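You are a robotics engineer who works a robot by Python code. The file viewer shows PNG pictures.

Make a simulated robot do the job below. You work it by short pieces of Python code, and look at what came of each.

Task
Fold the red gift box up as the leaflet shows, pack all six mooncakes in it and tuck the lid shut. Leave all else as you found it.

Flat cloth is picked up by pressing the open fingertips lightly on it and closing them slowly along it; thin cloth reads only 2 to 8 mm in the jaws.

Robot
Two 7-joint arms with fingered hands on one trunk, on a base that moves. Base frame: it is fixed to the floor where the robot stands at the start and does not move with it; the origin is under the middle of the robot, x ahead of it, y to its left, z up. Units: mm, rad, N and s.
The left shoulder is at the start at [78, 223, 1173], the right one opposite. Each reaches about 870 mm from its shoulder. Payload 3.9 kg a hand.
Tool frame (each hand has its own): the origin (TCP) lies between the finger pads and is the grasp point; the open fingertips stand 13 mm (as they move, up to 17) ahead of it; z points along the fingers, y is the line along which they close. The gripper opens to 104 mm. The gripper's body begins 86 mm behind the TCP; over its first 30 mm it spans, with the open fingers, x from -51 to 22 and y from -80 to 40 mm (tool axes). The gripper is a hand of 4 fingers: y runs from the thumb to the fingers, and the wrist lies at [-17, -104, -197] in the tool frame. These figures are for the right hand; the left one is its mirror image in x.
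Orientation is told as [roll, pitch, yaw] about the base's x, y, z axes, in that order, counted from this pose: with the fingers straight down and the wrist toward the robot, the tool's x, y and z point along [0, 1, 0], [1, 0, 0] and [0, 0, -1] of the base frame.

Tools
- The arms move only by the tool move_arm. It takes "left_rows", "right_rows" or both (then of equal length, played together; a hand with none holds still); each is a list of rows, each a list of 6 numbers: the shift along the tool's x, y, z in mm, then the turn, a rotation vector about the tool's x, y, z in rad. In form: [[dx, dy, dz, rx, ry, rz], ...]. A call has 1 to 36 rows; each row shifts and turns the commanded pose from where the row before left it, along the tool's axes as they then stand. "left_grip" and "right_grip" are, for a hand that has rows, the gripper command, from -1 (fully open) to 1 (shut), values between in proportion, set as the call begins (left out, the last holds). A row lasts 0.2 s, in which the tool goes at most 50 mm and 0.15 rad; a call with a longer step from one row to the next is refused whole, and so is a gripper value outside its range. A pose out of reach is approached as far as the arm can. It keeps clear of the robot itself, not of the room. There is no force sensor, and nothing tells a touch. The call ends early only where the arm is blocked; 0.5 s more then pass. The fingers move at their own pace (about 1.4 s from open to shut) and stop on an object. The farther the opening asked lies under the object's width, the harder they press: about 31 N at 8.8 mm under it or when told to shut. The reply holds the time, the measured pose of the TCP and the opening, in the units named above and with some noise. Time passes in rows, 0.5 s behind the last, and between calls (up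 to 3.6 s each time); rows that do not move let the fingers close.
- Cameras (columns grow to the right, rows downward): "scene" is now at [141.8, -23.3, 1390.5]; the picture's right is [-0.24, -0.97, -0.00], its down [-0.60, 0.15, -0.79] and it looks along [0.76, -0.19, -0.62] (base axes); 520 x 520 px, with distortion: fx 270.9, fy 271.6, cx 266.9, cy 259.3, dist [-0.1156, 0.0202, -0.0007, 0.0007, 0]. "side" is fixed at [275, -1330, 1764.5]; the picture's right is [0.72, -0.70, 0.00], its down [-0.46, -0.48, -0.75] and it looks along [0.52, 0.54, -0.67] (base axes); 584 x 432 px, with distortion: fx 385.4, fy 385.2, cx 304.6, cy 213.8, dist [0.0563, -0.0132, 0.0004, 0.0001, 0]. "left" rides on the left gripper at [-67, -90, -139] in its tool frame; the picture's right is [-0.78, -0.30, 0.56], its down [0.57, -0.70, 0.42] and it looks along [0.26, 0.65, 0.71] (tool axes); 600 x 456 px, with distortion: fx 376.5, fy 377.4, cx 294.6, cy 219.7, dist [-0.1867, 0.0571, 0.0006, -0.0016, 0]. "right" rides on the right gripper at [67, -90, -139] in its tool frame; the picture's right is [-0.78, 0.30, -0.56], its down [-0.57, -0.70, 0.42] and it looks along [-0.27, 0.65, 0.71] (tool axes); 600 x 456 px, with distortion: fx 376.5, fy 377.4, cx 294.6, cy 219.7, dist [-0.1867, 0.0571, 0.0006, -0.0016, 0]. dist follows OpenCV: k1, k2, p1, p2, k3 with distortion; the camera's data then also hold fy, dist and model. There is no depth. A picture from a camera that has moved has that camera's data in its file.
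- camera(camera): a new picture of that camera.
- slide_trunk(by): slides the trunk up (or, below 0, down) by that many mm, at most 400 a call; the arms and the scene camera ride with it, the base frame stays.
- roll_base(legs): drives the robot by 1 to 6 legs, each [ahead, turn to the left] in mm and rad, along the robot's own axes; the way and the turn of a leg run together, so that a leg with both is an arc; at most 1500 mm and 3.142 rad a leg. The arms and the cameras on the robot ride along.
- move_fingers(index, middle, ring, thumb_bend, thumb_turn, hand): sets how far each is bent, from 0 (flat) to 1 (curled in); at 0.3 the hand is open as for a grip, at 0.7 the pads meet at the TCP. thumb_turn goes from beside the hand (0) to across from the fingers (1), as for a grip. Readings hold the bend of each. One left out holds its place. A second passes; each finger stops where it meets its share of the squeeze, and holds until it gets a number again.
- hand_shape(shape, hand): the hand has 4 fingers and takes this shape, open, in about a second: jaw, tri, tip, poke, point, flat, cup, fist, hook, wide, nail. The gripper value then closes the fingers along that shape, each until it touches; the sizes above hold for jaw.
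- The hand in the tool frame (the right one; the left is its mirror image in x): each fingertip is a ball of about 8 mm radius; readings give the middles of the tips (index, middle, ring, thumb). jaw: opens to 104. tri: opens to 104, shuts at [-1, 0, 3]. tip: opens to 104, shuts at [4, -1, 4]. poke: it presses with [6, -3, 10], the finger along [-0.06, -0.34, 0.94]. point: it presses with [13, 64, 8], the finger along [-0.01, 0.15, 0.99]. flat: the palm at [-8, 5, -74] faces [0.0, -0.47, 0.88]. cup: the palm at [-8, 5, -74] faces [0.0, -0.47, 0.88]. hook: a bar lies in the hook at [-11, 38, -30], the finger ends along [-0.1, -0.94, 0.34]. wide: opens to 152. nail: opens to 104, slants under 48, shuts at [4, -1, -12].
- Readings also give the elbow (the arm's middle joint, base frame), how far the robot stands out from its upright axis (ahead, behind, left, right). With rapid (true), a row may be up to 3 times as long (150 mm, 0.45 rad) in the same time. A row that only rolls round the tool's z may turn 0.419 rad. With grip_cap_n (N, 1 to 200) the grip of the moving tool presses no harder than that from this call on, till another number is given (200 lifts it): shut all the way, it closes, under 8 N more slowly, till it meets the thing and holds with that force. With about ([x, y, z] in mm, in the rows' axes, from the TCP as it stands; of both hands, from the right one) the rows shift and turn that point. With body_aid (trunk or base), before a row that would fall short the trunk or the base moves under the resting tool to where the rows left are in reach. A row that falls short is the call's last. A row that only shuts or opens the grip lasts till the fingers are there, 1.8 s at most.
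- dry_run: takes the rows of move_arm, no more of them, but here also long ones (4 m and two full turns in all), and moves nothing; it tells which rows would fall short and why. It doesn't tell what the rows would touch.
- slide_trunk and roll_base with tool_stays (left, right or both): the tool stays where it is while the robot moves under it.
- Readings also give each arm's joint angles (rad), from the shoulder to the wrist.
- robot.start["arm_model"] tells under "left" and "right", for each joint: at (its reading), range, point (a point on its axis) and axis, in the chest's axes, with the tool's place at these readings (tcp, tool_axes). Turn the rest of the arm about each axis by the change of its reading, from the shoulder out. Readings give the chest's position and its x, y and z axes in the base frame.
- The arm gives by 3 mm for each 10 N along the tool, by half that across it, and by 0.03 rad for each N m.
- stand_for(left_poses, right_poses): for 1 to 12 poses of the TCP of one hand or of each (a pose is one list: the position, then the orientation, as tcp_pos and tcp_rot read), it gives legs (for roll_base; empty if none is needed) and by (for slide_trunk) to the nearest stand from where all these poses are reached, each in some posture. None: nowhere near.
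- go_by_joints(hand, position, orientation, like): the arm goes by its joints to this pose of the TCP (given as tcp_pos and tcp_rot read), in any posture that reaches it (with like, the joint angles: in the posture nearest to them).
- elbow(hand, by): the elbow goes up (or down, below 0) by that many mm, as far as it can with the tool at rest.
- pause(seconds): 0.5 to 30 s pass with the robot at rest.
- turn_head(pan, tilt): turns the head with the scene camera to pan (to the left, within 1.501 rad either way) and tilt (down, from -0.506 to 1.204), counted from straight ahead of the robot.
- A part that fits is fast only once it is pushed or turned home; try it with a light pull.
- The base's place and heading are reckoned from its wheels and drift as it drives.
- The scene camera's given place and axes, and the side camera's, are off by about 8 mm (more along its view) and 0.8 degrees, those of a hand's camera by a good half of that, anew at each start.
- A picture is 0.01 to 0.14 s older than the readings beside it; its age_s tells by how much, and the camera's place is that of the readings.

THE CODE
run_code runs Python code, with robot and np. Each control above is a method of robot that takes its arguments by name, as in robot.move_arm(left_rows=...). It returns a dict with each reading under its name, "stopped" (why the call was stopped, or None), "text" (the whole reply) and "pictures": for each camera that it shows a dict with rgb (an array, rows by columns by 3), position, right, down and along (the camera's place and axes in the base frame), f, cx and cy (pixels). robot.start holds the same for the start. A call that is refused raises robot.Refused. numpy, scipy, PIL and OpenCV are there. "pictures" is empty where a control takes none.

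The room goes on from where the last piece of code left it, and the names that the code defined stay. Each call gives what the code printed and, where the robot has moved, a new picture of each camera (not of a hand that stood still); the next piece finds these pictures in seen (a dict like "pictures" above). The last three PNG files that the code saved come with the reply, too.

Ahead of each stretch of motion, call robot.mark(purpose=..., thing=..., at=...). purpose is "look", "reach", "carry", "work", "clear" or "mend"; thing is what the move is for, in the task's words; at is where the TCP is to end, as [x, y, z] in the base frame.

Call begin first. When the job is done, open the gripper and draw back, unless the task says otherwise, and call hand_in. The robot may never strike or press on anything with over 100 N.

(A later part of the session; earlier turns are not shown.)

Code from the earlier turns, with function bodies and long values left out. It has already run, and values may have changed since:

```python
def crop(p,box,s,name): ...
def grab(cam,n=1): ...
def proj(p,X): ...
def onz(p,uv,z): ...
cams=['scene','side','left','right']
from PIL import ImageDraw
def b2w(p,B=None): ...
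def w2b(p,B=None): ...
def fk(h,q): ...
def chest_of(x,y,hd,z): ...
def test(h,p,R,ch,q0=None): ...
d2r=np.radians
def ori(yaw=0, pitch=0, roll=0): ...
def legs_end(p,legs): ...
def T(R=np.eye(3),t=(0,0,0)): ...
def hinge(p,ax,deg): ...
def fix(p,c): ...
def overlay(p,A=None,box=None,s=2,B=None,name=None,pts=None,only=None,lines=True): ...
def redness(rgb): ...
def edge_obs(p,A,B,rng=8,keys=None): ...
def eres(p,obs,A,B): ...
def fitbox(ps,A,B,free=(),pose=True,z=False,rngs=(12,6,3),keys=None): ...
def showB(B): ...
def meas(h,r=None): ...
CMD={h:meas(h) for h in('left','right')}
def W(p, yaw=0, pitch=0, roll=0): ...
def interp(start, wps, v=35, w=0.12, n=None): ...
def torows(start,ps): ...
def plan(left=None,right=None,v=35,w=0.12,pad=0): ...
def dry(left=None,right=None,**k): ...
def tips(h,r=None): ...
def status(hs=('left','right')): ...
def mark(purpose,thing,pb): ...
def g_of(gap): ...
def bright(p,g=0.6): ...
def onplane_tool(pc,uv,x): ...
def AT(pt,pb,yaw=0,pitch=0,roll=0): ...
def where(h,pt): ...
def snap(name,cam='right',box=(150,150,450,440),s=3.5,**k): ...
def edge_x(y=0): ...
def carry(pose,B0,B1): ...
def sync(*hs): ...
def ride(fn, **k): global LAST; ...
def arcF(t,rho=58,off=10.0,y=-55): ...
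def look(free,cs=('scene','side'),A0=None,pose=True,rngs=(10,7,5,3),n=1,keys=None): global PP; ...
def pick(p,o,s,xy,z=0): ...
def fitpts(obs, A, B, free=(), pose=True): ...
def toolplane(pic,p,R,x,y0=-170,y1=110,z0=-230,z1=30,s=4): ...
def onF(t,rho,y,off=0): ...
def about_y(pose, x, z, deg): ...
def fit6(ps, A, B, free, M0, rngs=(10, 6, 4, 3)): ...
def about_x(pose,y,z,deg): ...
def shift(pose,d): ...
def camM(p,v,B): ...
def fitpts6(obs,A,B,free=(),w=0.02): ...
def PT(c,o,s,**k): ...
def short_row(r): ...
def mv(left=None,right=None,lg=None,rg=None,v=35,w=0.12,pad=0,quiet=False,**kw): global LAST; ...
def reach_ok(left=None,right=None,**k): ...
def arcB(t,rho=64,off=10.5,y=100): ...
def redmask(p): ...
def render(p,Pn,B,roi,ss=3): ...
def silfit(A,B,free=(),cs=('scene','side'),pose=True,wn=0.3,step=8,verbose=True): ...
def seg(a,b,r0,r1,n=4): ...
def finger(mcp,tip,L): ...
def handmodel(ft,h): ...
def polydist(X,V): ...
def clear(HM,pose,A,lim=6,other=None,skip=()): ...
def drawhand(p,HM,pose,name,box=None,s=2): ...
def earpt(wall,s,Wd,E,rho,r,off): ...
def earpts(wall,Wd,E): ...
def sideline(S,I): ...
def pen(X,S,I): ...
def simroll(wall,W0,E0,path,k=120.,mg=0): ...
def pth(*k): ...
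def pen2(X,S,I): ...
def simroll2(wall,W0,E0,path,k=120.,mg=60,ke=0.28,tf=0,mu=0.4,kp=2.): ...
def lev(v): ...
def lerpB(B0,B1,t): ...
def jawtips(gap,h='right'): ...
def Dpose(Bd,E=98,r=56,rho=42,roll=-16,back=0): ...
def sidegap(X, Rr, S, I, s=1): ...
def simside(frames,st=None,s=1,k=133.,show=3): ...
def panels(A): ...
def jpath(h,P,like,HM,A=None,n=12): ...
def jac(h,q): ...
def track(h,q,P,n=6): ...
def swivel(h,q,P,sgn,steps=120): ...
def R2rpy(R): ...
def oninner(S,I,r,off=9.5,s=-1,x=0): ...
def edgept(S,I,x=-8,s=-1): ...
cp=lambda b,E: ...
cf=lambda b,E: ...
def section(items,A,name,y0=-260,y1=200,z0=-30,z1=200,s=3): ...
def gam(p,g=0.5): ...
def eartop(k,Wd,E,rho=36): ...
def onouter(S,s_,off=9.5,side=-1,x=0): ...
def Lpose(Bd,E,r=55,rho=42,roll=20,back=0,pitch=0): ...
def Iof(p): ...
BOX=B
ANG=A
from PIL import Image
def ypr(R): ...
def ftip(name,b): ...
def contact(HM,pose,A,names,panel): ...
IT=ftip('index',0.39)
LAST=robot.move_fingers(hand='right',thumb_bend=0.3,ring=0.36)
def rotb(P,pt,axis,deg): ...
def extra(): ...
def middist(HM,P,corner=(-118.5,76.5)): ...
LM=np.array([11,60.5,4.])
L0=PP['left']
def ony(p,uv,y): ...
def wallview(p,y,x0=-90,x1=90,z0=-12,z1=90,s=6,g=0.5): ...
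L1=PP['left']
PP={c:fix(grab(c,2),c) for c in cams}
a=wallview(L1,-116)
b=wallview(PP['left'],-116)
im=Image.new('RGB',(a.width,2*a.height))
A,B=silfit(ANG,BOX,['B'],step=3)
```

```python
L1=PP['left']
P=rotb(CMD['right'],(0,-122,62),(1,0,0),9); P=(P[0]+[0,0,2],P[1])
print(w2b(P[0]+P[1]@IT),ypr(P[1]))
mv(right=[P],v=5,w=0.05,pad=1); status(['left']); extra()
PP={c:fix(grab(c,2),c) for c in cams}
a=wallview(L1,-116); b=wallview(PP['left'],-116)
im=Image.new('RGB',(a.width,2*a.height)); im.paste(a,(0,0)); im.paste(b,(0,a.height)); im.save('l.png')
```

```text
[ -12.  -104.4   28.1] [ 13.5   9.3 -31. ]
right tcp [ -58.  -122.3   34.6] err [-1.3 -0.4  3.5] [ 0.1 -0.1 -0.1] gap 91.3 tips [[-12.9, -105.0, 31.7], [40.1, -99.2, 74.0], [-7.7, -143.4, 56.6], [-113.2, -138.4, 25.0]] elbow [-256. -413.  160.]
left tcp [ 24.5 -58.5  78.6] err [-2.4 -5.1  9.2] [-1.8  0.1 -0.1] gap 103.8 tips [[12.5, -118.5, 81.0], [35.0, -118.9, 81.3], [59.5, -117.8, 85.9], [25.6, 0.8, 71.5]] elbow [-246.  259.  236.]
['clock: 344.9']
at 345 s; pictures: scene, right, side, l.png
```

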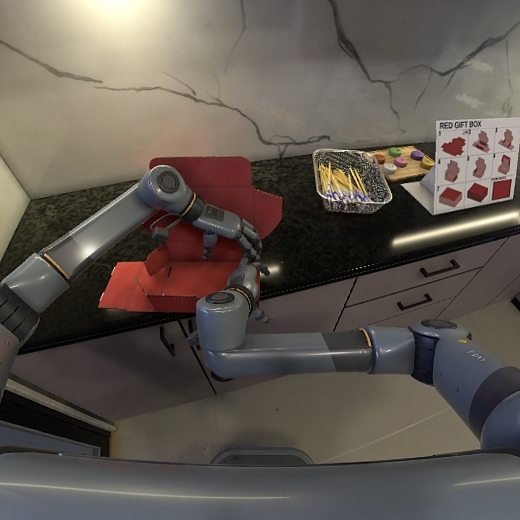

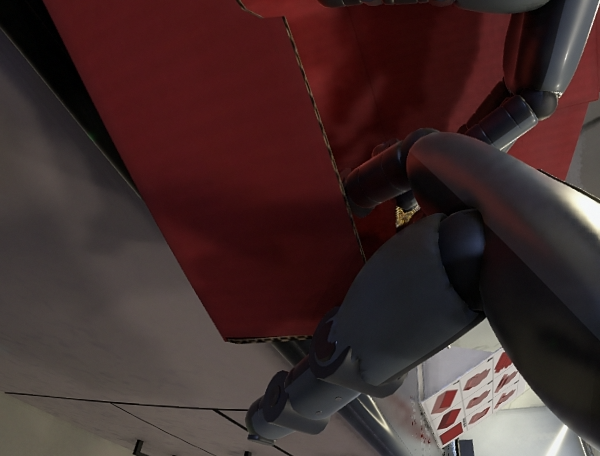

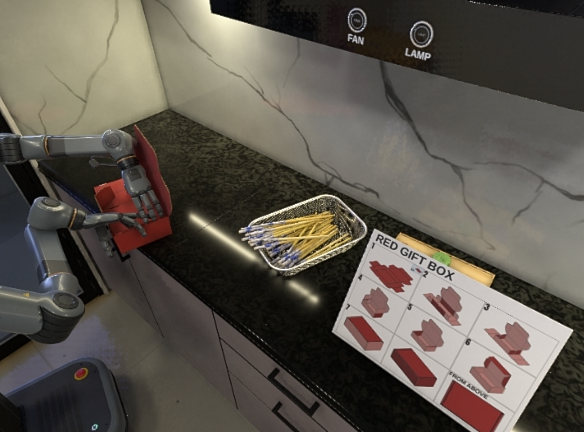

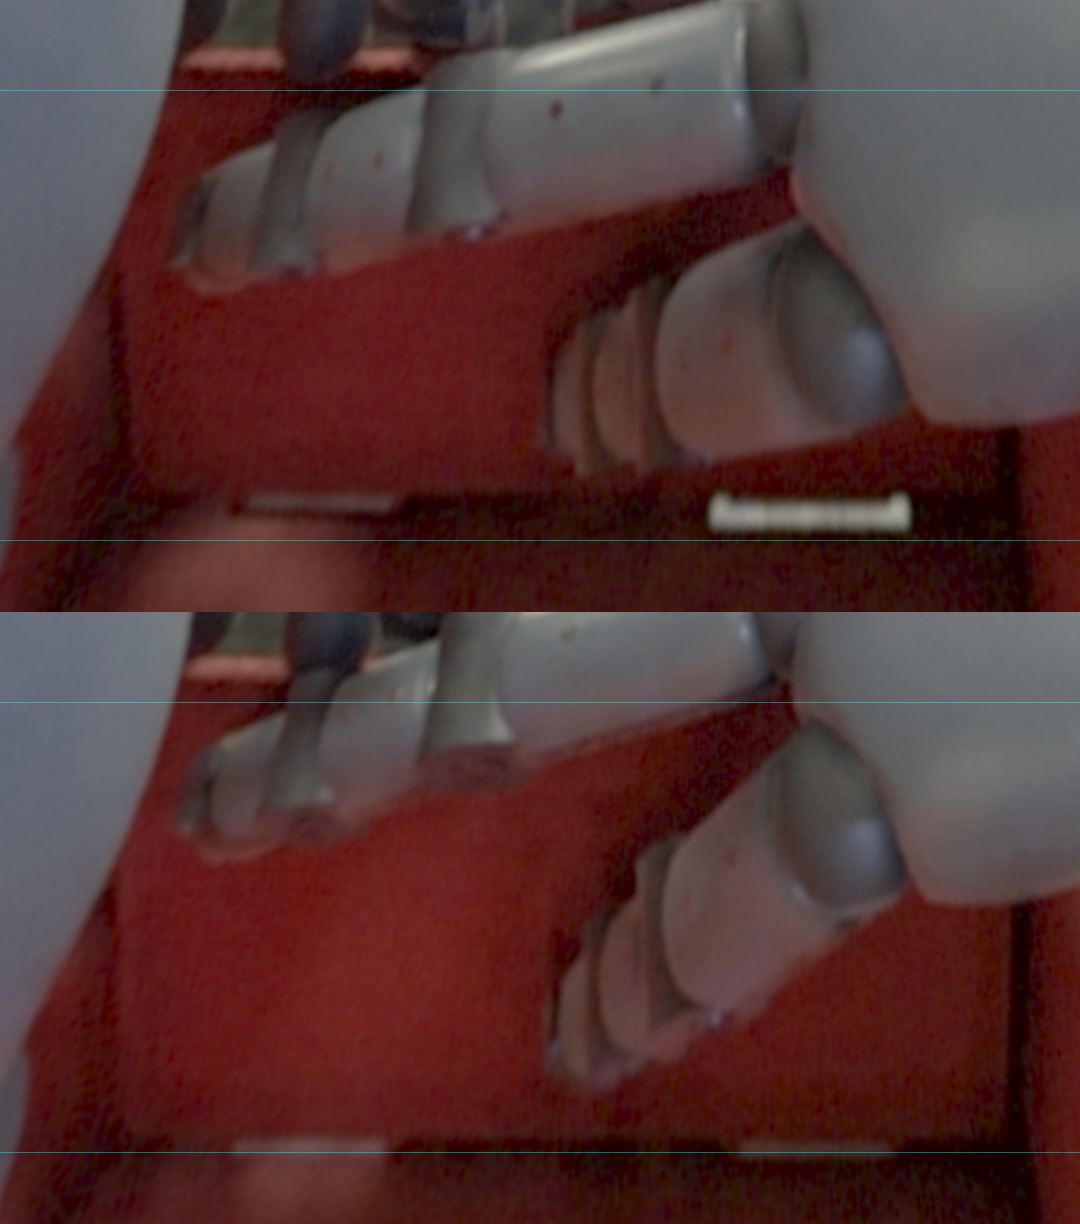

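```python
P=(CMD['right'][0]-[0,0,2],CMD['right'][1]); P=rotb(P,(0,-122,62),(1,0,0),-8.5)
mv(right=[P],v=5,w=0.06,quiet=True)
mv(left=[AT(LM,(39,-112,62),-90,2,2)],v=3,pad=1); status(['right']); extra(); print(LAST['left_bend'],LAST['left_fingertips'])
PP={c:fix(grab(c,2),c) for c in cams}
a=wallview(L1,-116); b=wallview(PP['left'],-116)
im=Image.new('RGB',(a.width,2*a.height)); im.paste(a,(0,0)); im.paste(b,(0,a.height)); im.save('l.png')
```

```text
left tcp [ 25.3 -59.5  78.1] err [-2.6 -8.  14.6] [-2.7 -0.1 -0.2] gap 103.8 tips [[13.6, -119.5, 79.4], [35.7, -120.7, 80.0], [60.2, -119.0, 84.4], [26.4, -0.0, 72.2]] elbow [-246.  257.  240.]
right tcp [ -60.3 -127.6   32.9] err [-3.6 -0.8  3.5] [ 0.6 -0.4  0.1] gap 92.9 tips [[-11.7, -111.0, 28.2], [37.7, -98.9, 68.9], [-10.0, -145.2, 57.8], [-115.4, -144.9, 25.5]] elbow [-246. -394.  162.]
['clock: 346.9']
[0.29, 0.3, 0.3, 0.29, 0.98] [[-11.6, 60.0, 3.1], [10.5, 61.2, 3.5], [35.2, 59.7, 0.1], [0.9, -59.7, 1.1]]
at 347 s; pictures: scene, right, side, l.png
```

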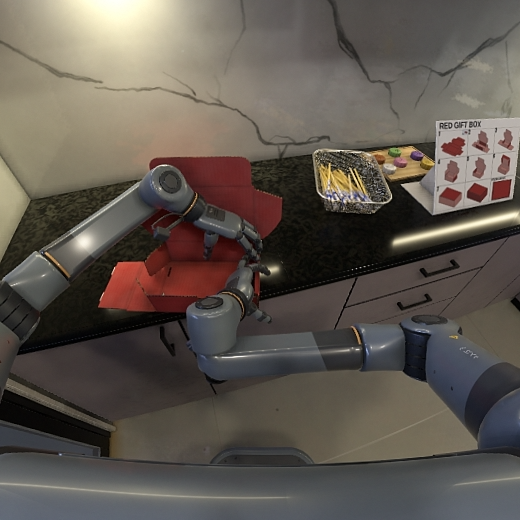

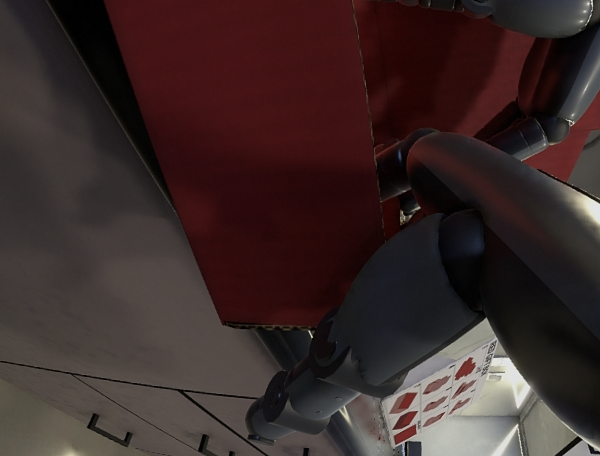

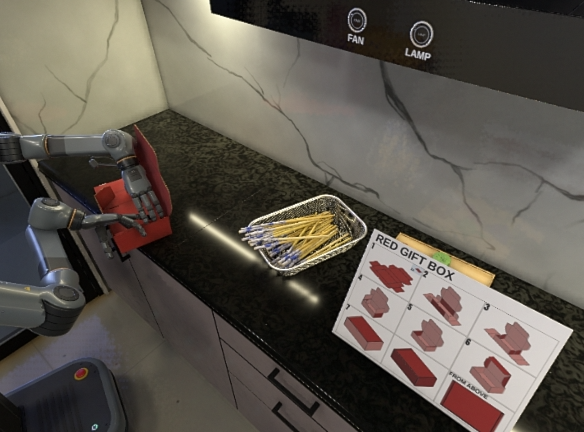

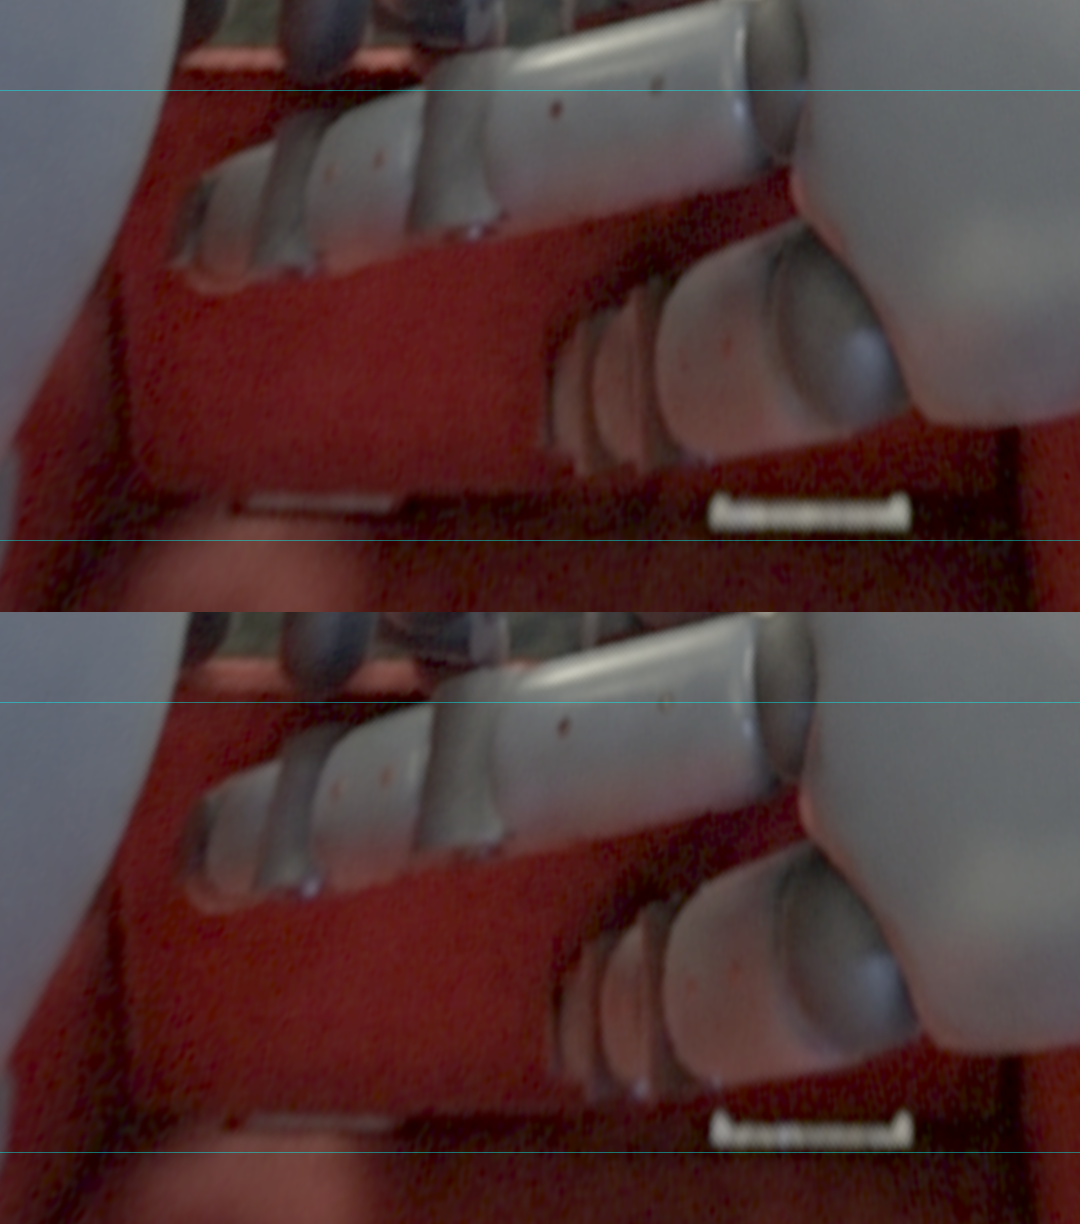

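```python
L2=PP['left']
mv(left=[AT(LM,(40,-105,60),-90,2,2)],v=3,pad=1); status(['right']); extra(); print(LAST['left_bend'],LAST['left_fingertips'])
PP={c:fix(grab(c,3),c) for c in cams}
a=wallview(L2,-116); b=wallview(PP['left'],-116)
im=Image.new('RGB',(a.width,2*a.height)); im.paste(a,(0,0)); im.paste(b,(0,a.height)); im.save('l.png')
```

```text
left tcp [ 26.7 -53.3  78.3] err [-2.2 -8.9 16.8] [-3.1  0.1 -0.2] gap 103.9 tips [[14.5, -112.9, 79.9], [37.8, -117.9, 81.9], [61.6, -112.8, 85.0], [27.9, 6.0, 71.9]] elbow [-247.  261.  239.]
right tcp [ -59.3 -128.3   30. ] err [-2.7 -1.6  0.6] [ 0.7 -0.4  0.3] gap 93.3 tips [[-10.8, -111.6, 25.3], [38.5, -99.4, 66.0], [-8.0, -144.1, 54.5], [-114.4, -145.9, 22.5]] elbow [-246. -394.  162.]
['clock: 348.2']
[0.3, 0.27, 0.3, 0.28, 0.98] [[-12.0, 59.5, 3.2], [11.3, 64.6, 2.6], [35.2, 59.7, 0.1], [0.9, -59.7, 1.1]]
at 348 s; pictures: scene, left, side, l.png
```

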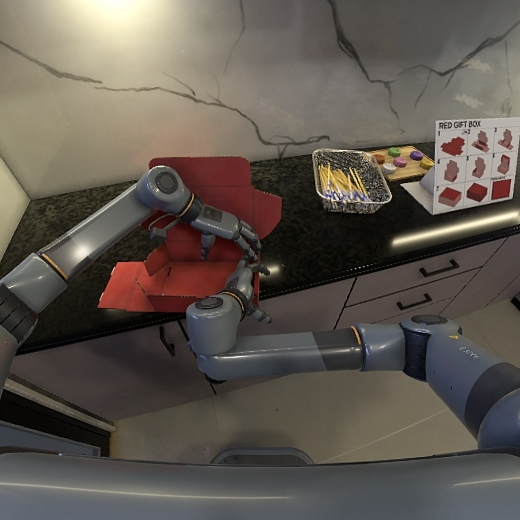

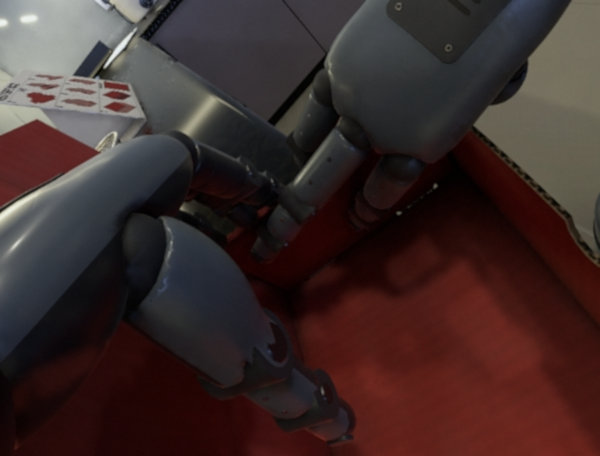

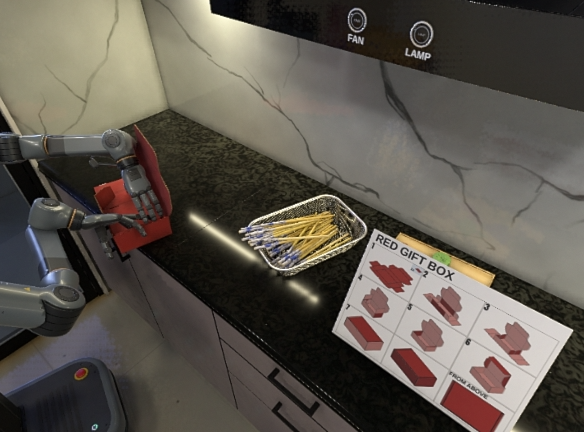

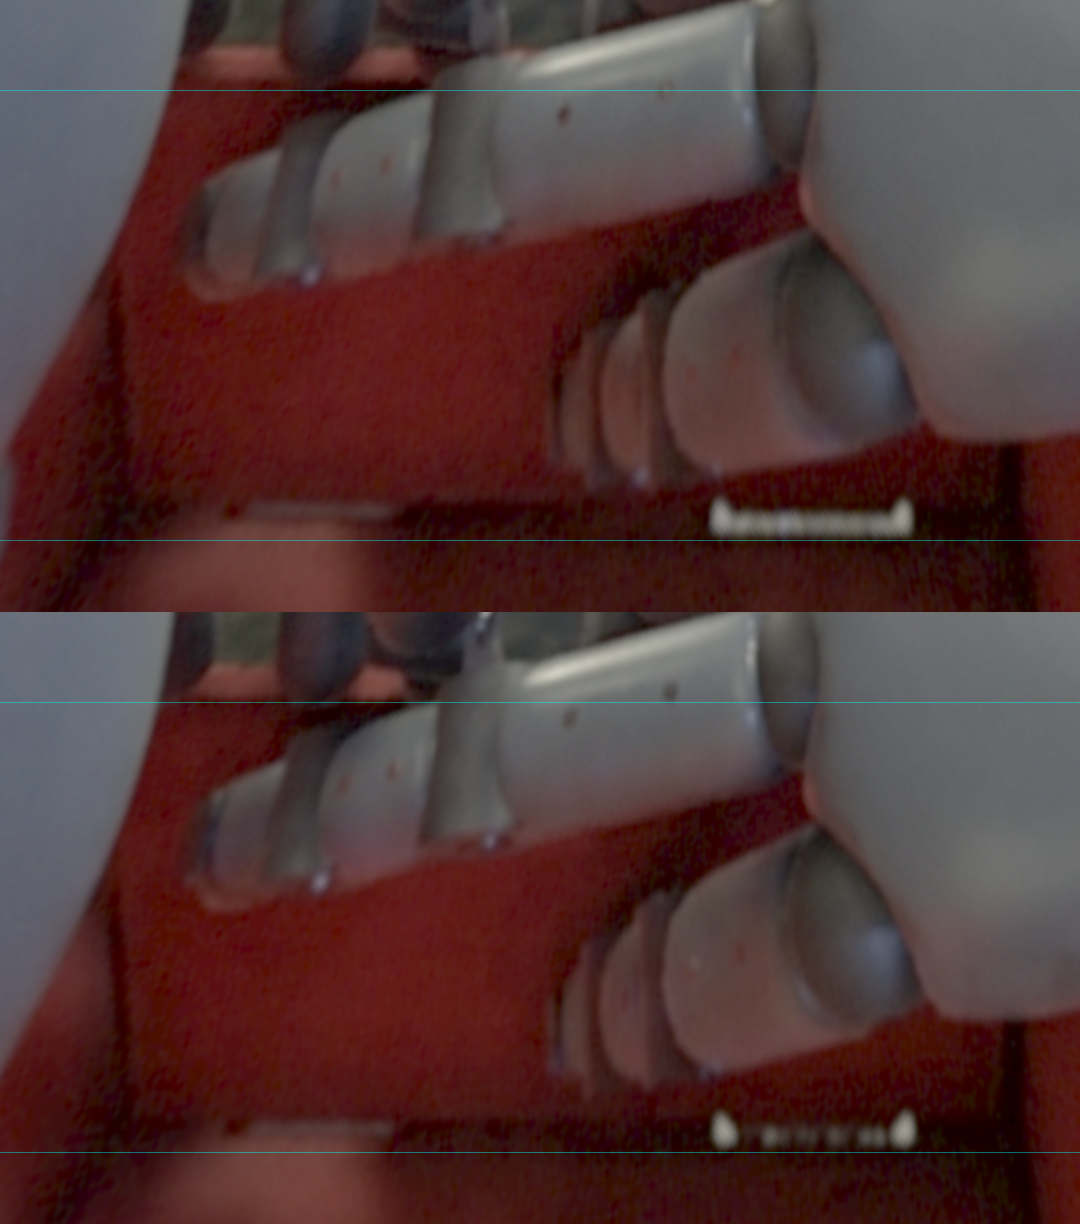

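```python
L2=PP['left']
mark('clear','red gift box: right wall, check that the tabs hold',(27,-57,100))
mv(left=[AT(LM,(39,-116,78),-90,3,2),AT(LM,(38,-117,102),-90,4,2)],v=12,quiet=True)
P=rotb(CMD['right'],(0,-124,66),(1,0,0),12); P=(P[0]+[0,0,3],P[1])
mv(right=[P],v=5,w=0.08,pad=1); status(['left']); extra()
PP={c:fix(grab(c,3),c) for c in cams}
a=wallview(L2,-116); b=wallview(PP['left'],-116)
im=Image.new('RGB',(a.width,2*a.height)); im.paste(a,(0,0)); im.paste(b,(0,a.height)); im.save('l.png')
```

```text
right tcp [ -57.9 -118.9   32.8] err [-1.2  0.2  0.2] [ 0.1 -0.1  0. ] gap 89.0 tips [[-14.4, -102.0, 30.2], [40.2, -98.0, 73.5], [-8.0, -139.6, 52.5], [-113.0, -134.4, 22.2]] elbow [-256. -415.  156.]
left tcp [ 24.7 -56.6 103. ] err [-2.2 -0.2  1.6] [ 0.1  0.  -0.1] gap 103.6 tips [[12.3, -115.0, 103.5], [36.0, -116.7, 103.4], [59.8, -116.2, 108.2], [25.7, 2.9, 97.8]] elbow [-238.  259.  248.]
['clock: 351.4']
at 352 s; pictures: scene, right, left, side, l.png
```

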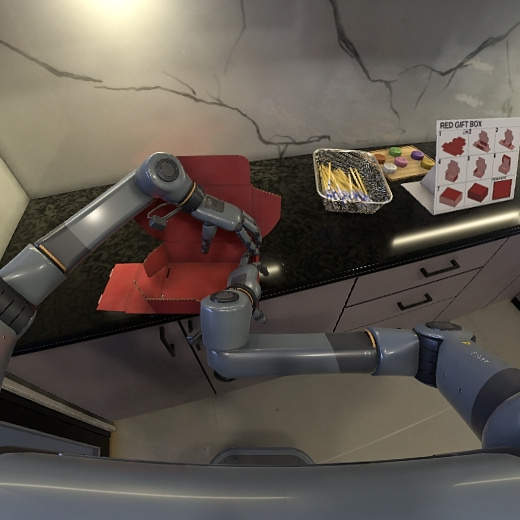

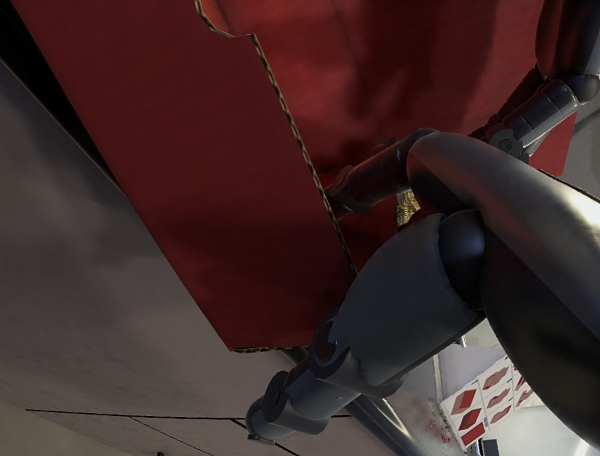

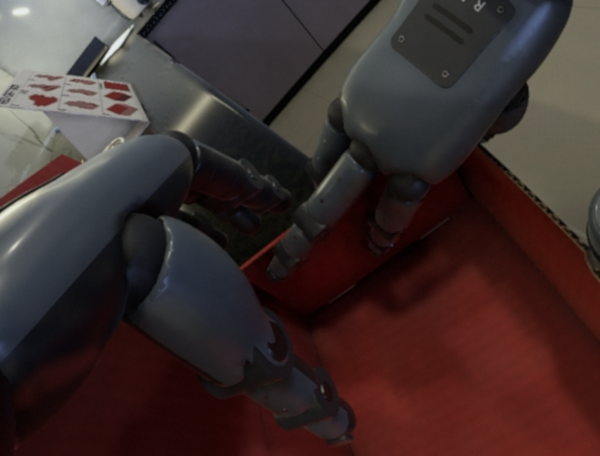

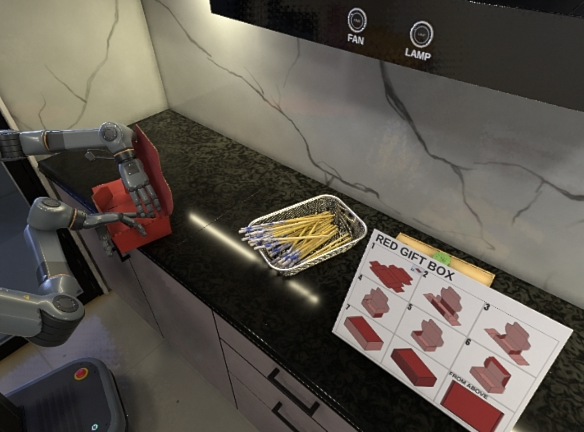

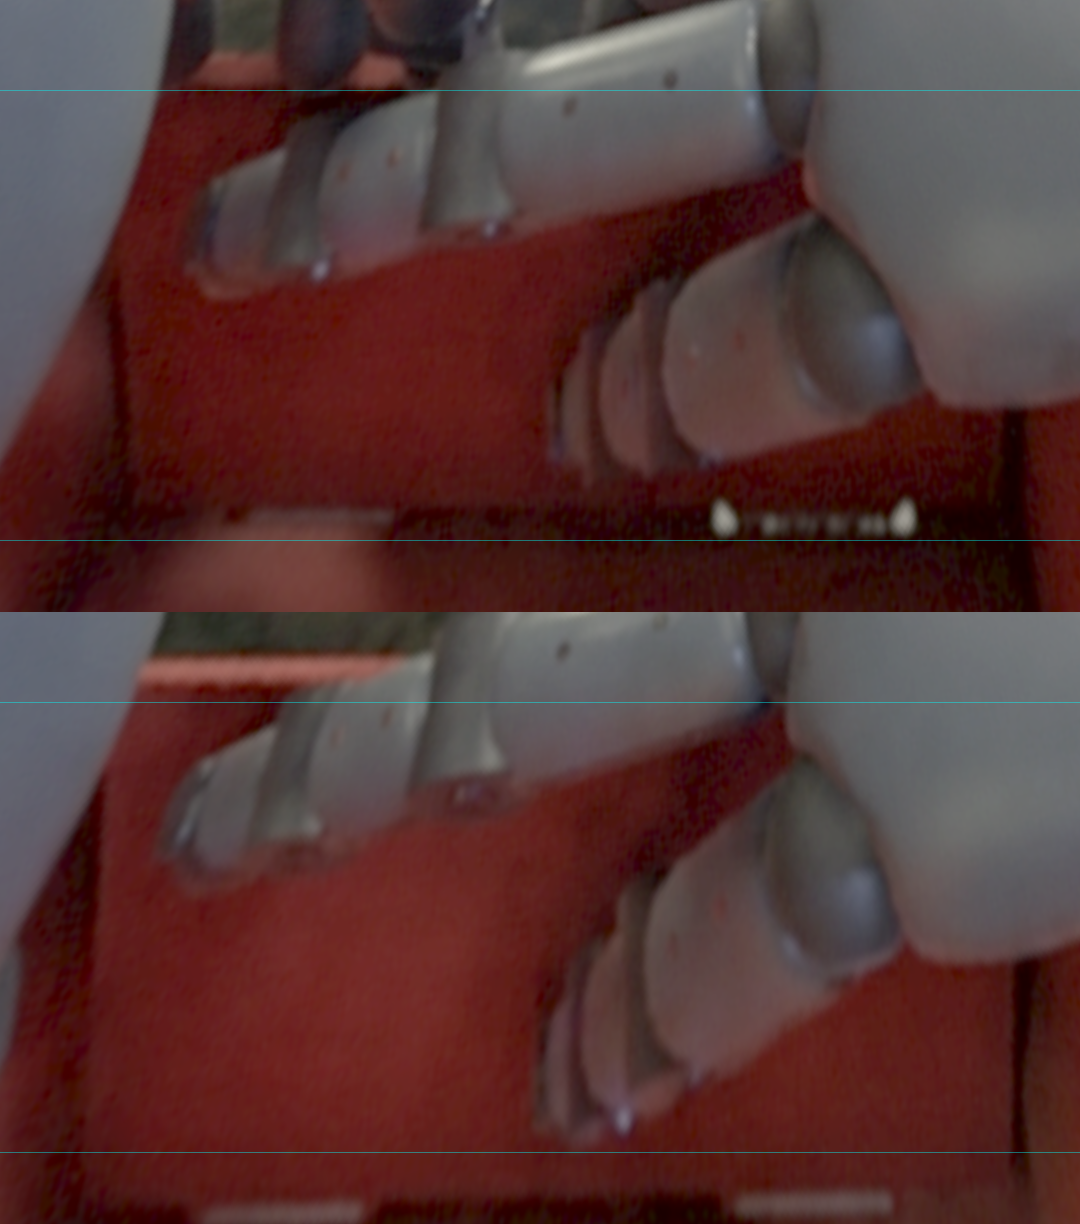

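```python
A,B=silfit(ANG,BOX,['B'],step=4)
A,B=silfit(A,B,['B','L'],step=3)
p=PP['left']
overlay(bright(p,0.55),dict(A,Ir=172),(220,110,600,350),3,B,'l.png',only=('Ir','Rr','F','floor','B'))
crop(bright(PP['right'],0.55),(200,0,480,380),3,'r.png')
overlay(PP['scene'],A,(90,230,290,325),6,B,'s.png')
```

```text
{'F': 91.0, 'B': 83.8, 'L': 0.0, 'EBl': 65.0, 'EBr': 89.0, 'EFl': 48.0, 'EFr': 89.0, 'TR': 0.0, 'Sl': 4.0, 'Il': 0.0, 'Sr': 90.0, 'Ir': 180.0} ([550.0, -229.1, 862.0], -8.49) cost 3077
{'F': 91.0, 'B': 83.2, 'L': 0.5, 'EBl': 65.0, 'EBr': 89.0, 'EFl': 48.0, 'EFr': 89.0, 'TR': 0.0, 'Sl': 4.0, 'Il': 0.0, 'Sr': 90.0, 'Ir': 180.0} ([549.5, -229.5, 862.0], -8.59) cost 3065
at 352 s; pictures: l.png, r.png, s.png
```

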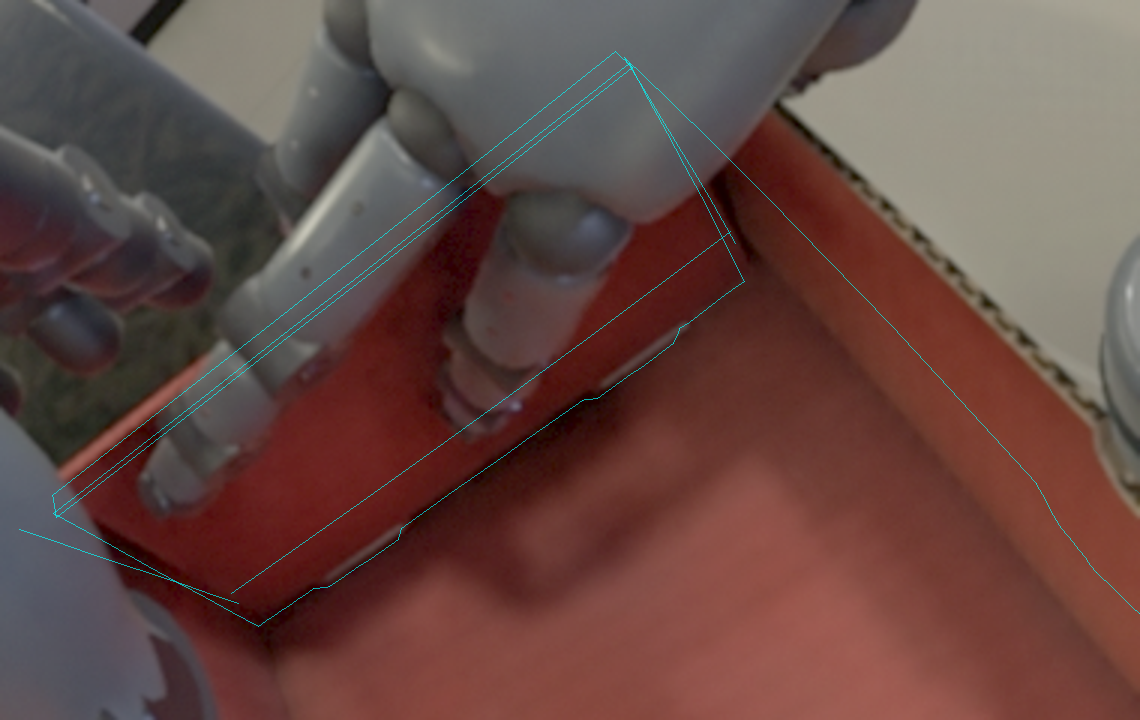

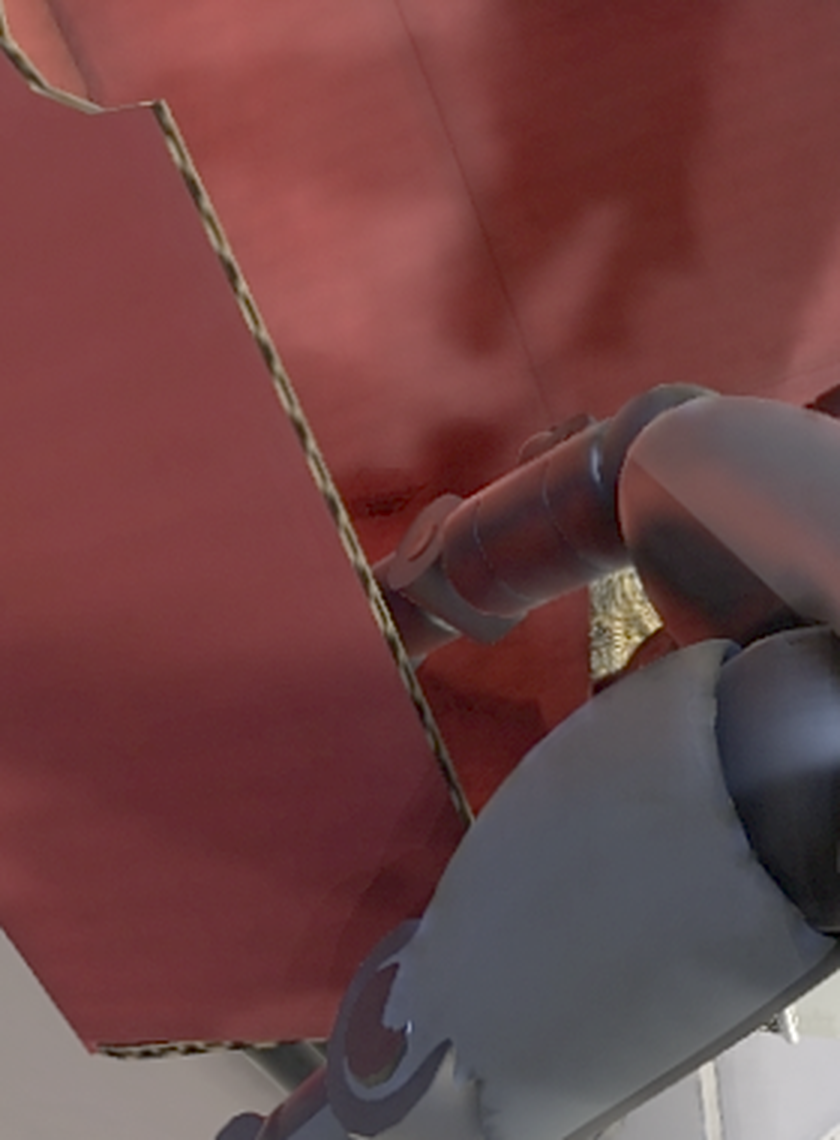

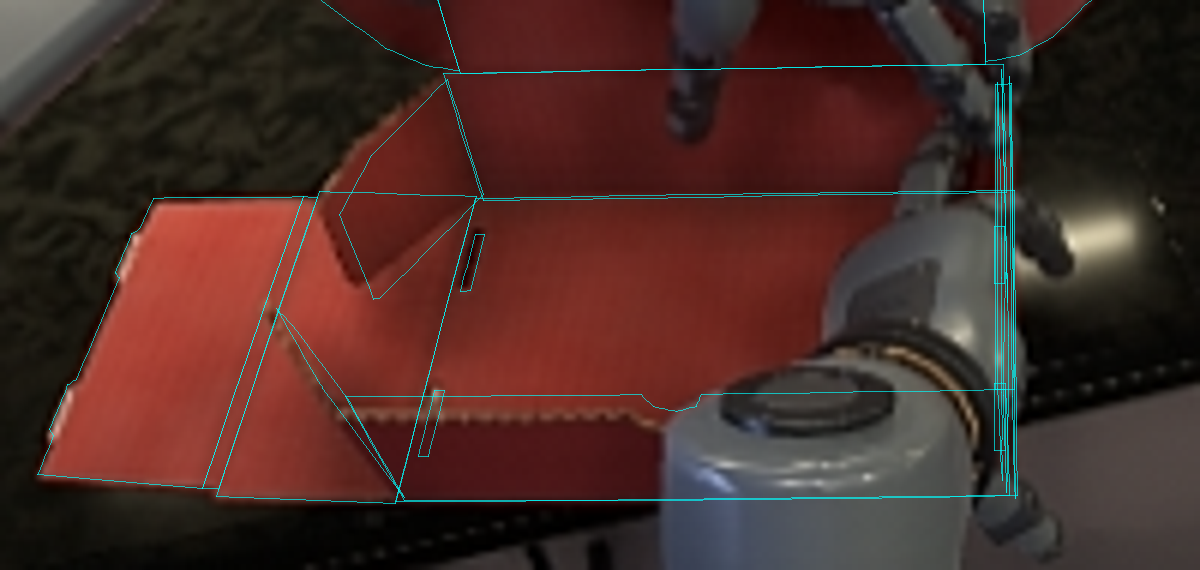

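```python
BOX['c']=np.array([550.0,-229.5,862.]); BOX['th']=d2r(-8.7); ANG.update(B=84,F=85,Ir=179)
status(); print(ypr(CMD['right'][1]), w2b(CMD['right'][0]+CMD['right'][1]@IT))
mark('mend','red gift box: right inner wall, tabs into their slots',(-59,-126,32))
P=(CMD['right'][0]-[0,0,2.5],CMD['right'][1]); P=rotb(P,(0,-124,66),(1,0,0),-10.5)
mv(right=[P],v=5,w=0.07,pad=1)
PP={c:fix(grab(c,3),c) for c in cams}
wallview(PP['left'],-116).save('l.png')
```

```text
left tcp [ 26.1 -57.8 103. ] err [-2.2 -0.2  1.6] [ 0.1  0.  -0.1] gap 103.6 tips [[12.8, -116.0, 103.5], [36.5, -118.1, 103.4], [60.3, -117.9, 108.2], [28.1, 1.6, 97.8]] elbow [-231.  262.  248.]
right tcp [ -57.4 -118.7   32.8] err [-1.2  0.3  0.2] [ 0.1 -0.1  0. ] gap 89.0 tips [[-13.7, -102.6, 30.2], [41.0, -99.4, 73.5], [-7.8, -140.3, 52.5], [-112.8, -133.4, 22.2]] elbow [-260. -412.  156.]
[ 12.   10.1 -27.5] [ -11.3 -102.1   30.8]
right tcp [ -58.2 -124.8   31.9] err [-2.   0.8  2.1] [ 0.2 -0.4  0. ] gap 91.7 tips [[-11.3, -108.5, 27.5], [40.0, -98.5, 68.9], [-9.0, -142.6, 56.2], [-113.5, -141.2, 23.9]] elbow [-250. -393.  161.]
at 353 s; pictures: scene, right, side, l.png
```

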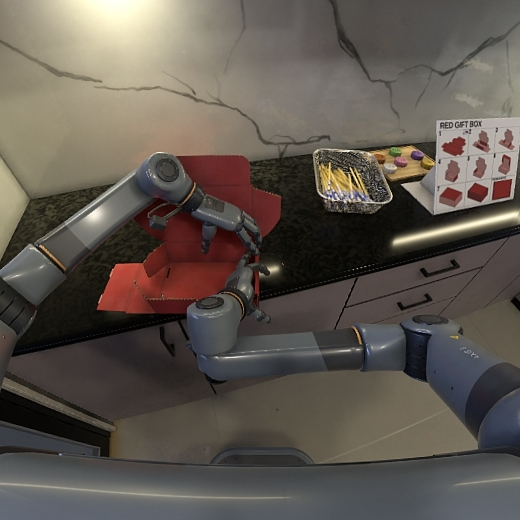

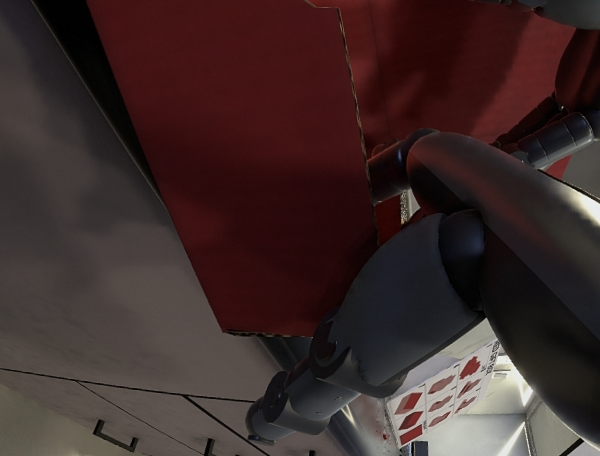

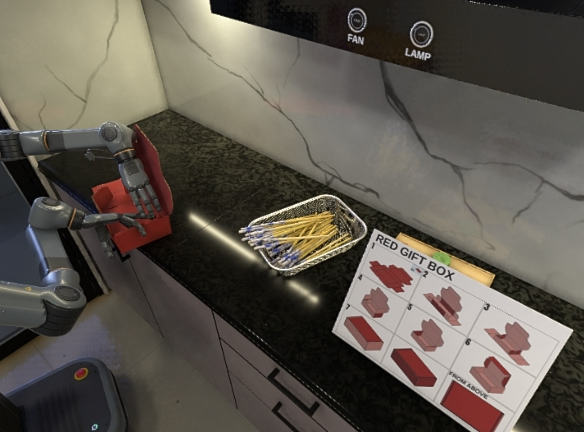

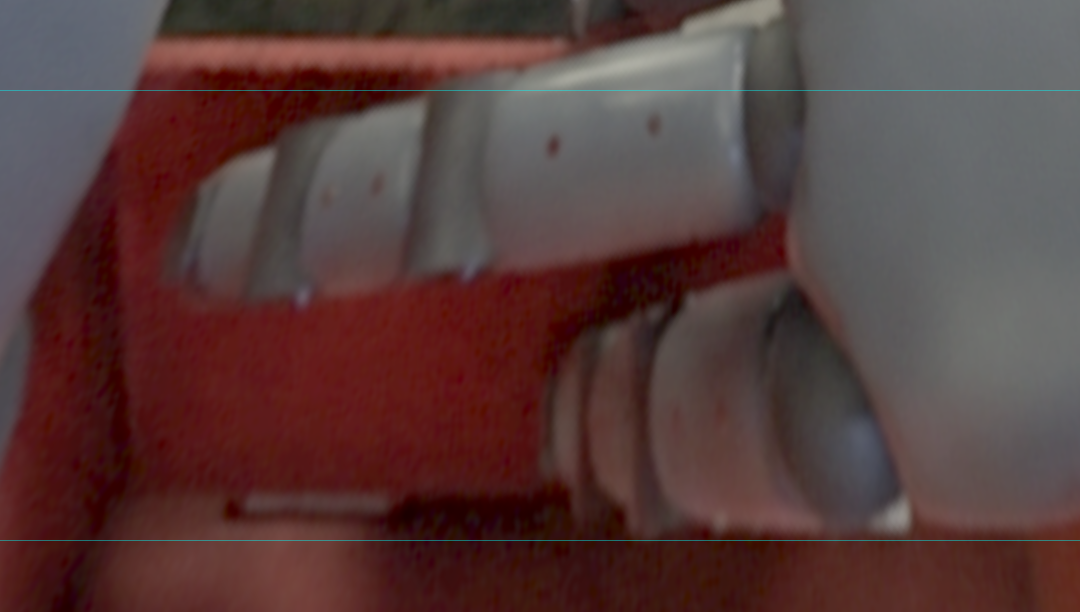

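```python
La=PP['left']
mv(left=[AT(LM,(41,-114.5,88),-90,3,3),(*AT(LM,(41,-113,80),-90,2.5,3),5),(*AT(LM,(42,-108,60),-90,2,3),6)],v=12,pad=1); status(['right']); print(LAST['left_fingertips'])
Lb=fix(grab('left',2),'left')
P=rotb(CMD['right'],(0,-130,76),(1,0,0),11); P=(P[0]+P[1]@np.array([0,0,5.]),P[1]); print(w2b(CMD['right'][0]+CMD['right'][1]@IT),w2b(P[0]+P[1]@IT))
HM=handmodel(LAST['right_fingertips'],'right'); print(clear(HM,P,dict(ANG,Ir=180),lim=5))
a=wallview(La,-116); b=wallview(Lb,-116)
im=Image.new('RGB',(a.width,2*a.height)); im.paste(a,(0,0)); im.paste(b,(0,a.height)); im.save('l.png')
```

```text
left tcp [ 28.5 -51.5  77.5] err [-2.3 -4.1 16.2] [-3.6 -0.3 -0.5] gap 103.6 tips [[15.8, -109.8, 79.2], [39.2, -115.3, 82.2], [63.1, -111.0, 85.5], [30.0, 7.8, 70.7]] elbow [-244.  263.  236.]
right tcp [ -59.1 -125.    32.3] err [-2.9  0.7  2.5] [ 0.2 -0.3 -0.1] gap 92.7 tips [[-12.2, -108.7, 27.9], [39.3, -98.9, 69.1], [-9.9, -142.9, 56.5], [-114.5, -141.1, 24.4]] elbow [-251. -394.  161.]
[[-12.4, 58.3, 3.1], [11.2, 63.9, 2.2], [35.2, 59.7, 0.1], [0.9, -59.7, 1.1]]
[ -11.3 -109.3   24.9] [ -10.  -102.    25.4]
ring/Rr -6, ring/Sr -6, ring/Ir -1, ringtip/Sr 0, ring/EFr 3, ringtip/EFr 3, ringtip/Rr 3
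at 355 s; pictures: scene, left, side, l.png
```

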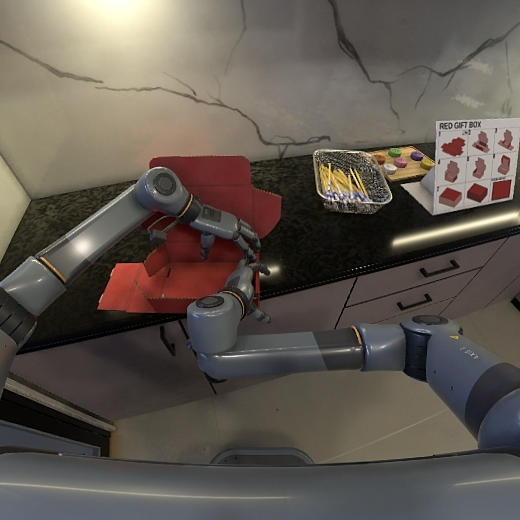

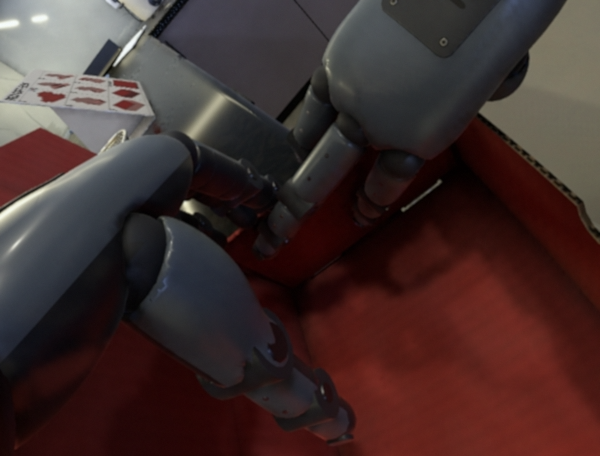

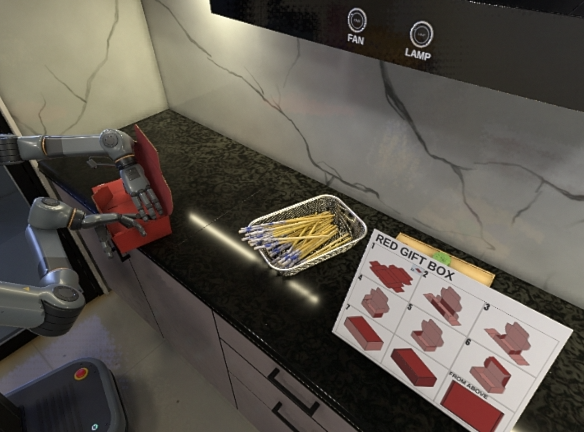

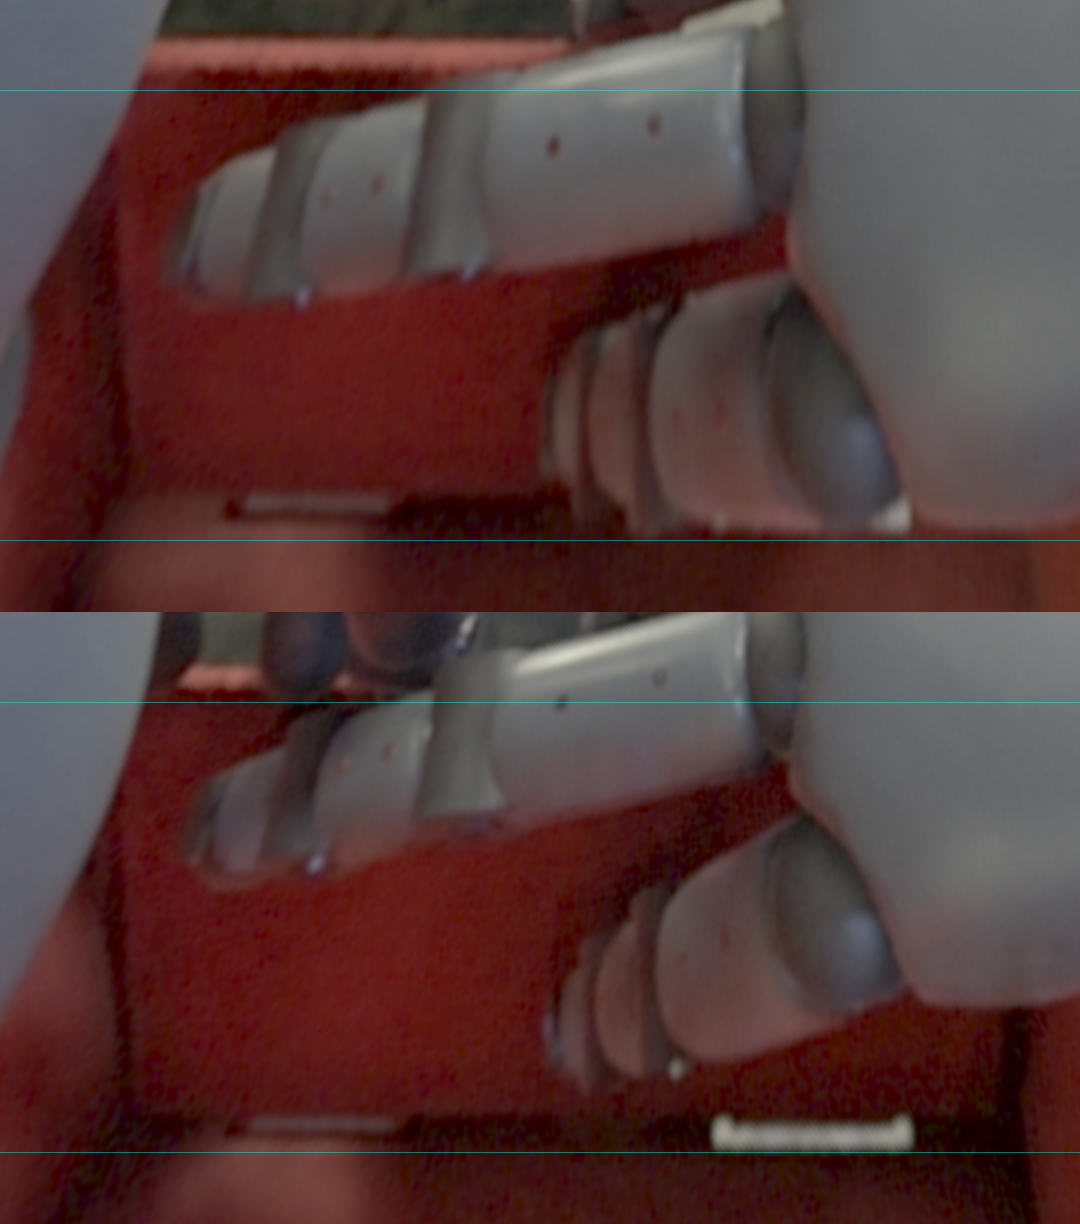

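```python
for b in (90,87,84): print(b,panels(dict(ANG,B=b,EBr=90))['EBr'].round(1).tolist())
PP={c:fix(grab(c,3),c) for c in cams}
A,B=silfit(ANG,BOX,['B'],step=3)
overlay(PP['scene'],dict(A,F=87),(90,230,290,325),6,B,'s.png')
crop(bright(PP['left'],0.45),(200,100,600,330),3,'l.png')
```

```text
90 [[79.5, -119.7, 2.2], [8.0, -119.7, 2.2], [4.7, -119.7, 4.7], [4.7, -119.7, 54.2], [29.0, -119.7, 66.7], [79.5, -119.7, 69.7]]
87 [[79.7, -119.7, 2.2], [8.3, -119.7, 5.9], [5.1, -119.7, 8.6], [7.7, -119.7, 58.0], [32.6, -119.7, 69.3], [83.2, -119.7, 69.6]]
84 [[79.8, -119.7, 2.2], [8.7, -119.7, 9.7], [5.7, -119.7, 12.5], [10.9, -119.7, 61.7], [36.3, -119.7, 71.6], [86.9, -119.7, 69.3]]
{'F': 85.0, 'B': 83.9, 'L': 0.0, 'EBl': 65.0, 'EBr': 89.0, 'EFl': 48.0, 'EFr': 89.0, 'TR': 0.0, 'Sl': 4.0, 'Il': 0.0, 'Sr': 90.0, 'Ir': 179.0} ([550.9, -229.3, 862.0], -8.84) cost 2959
at 355 s; pictures: s.png, l.png
```

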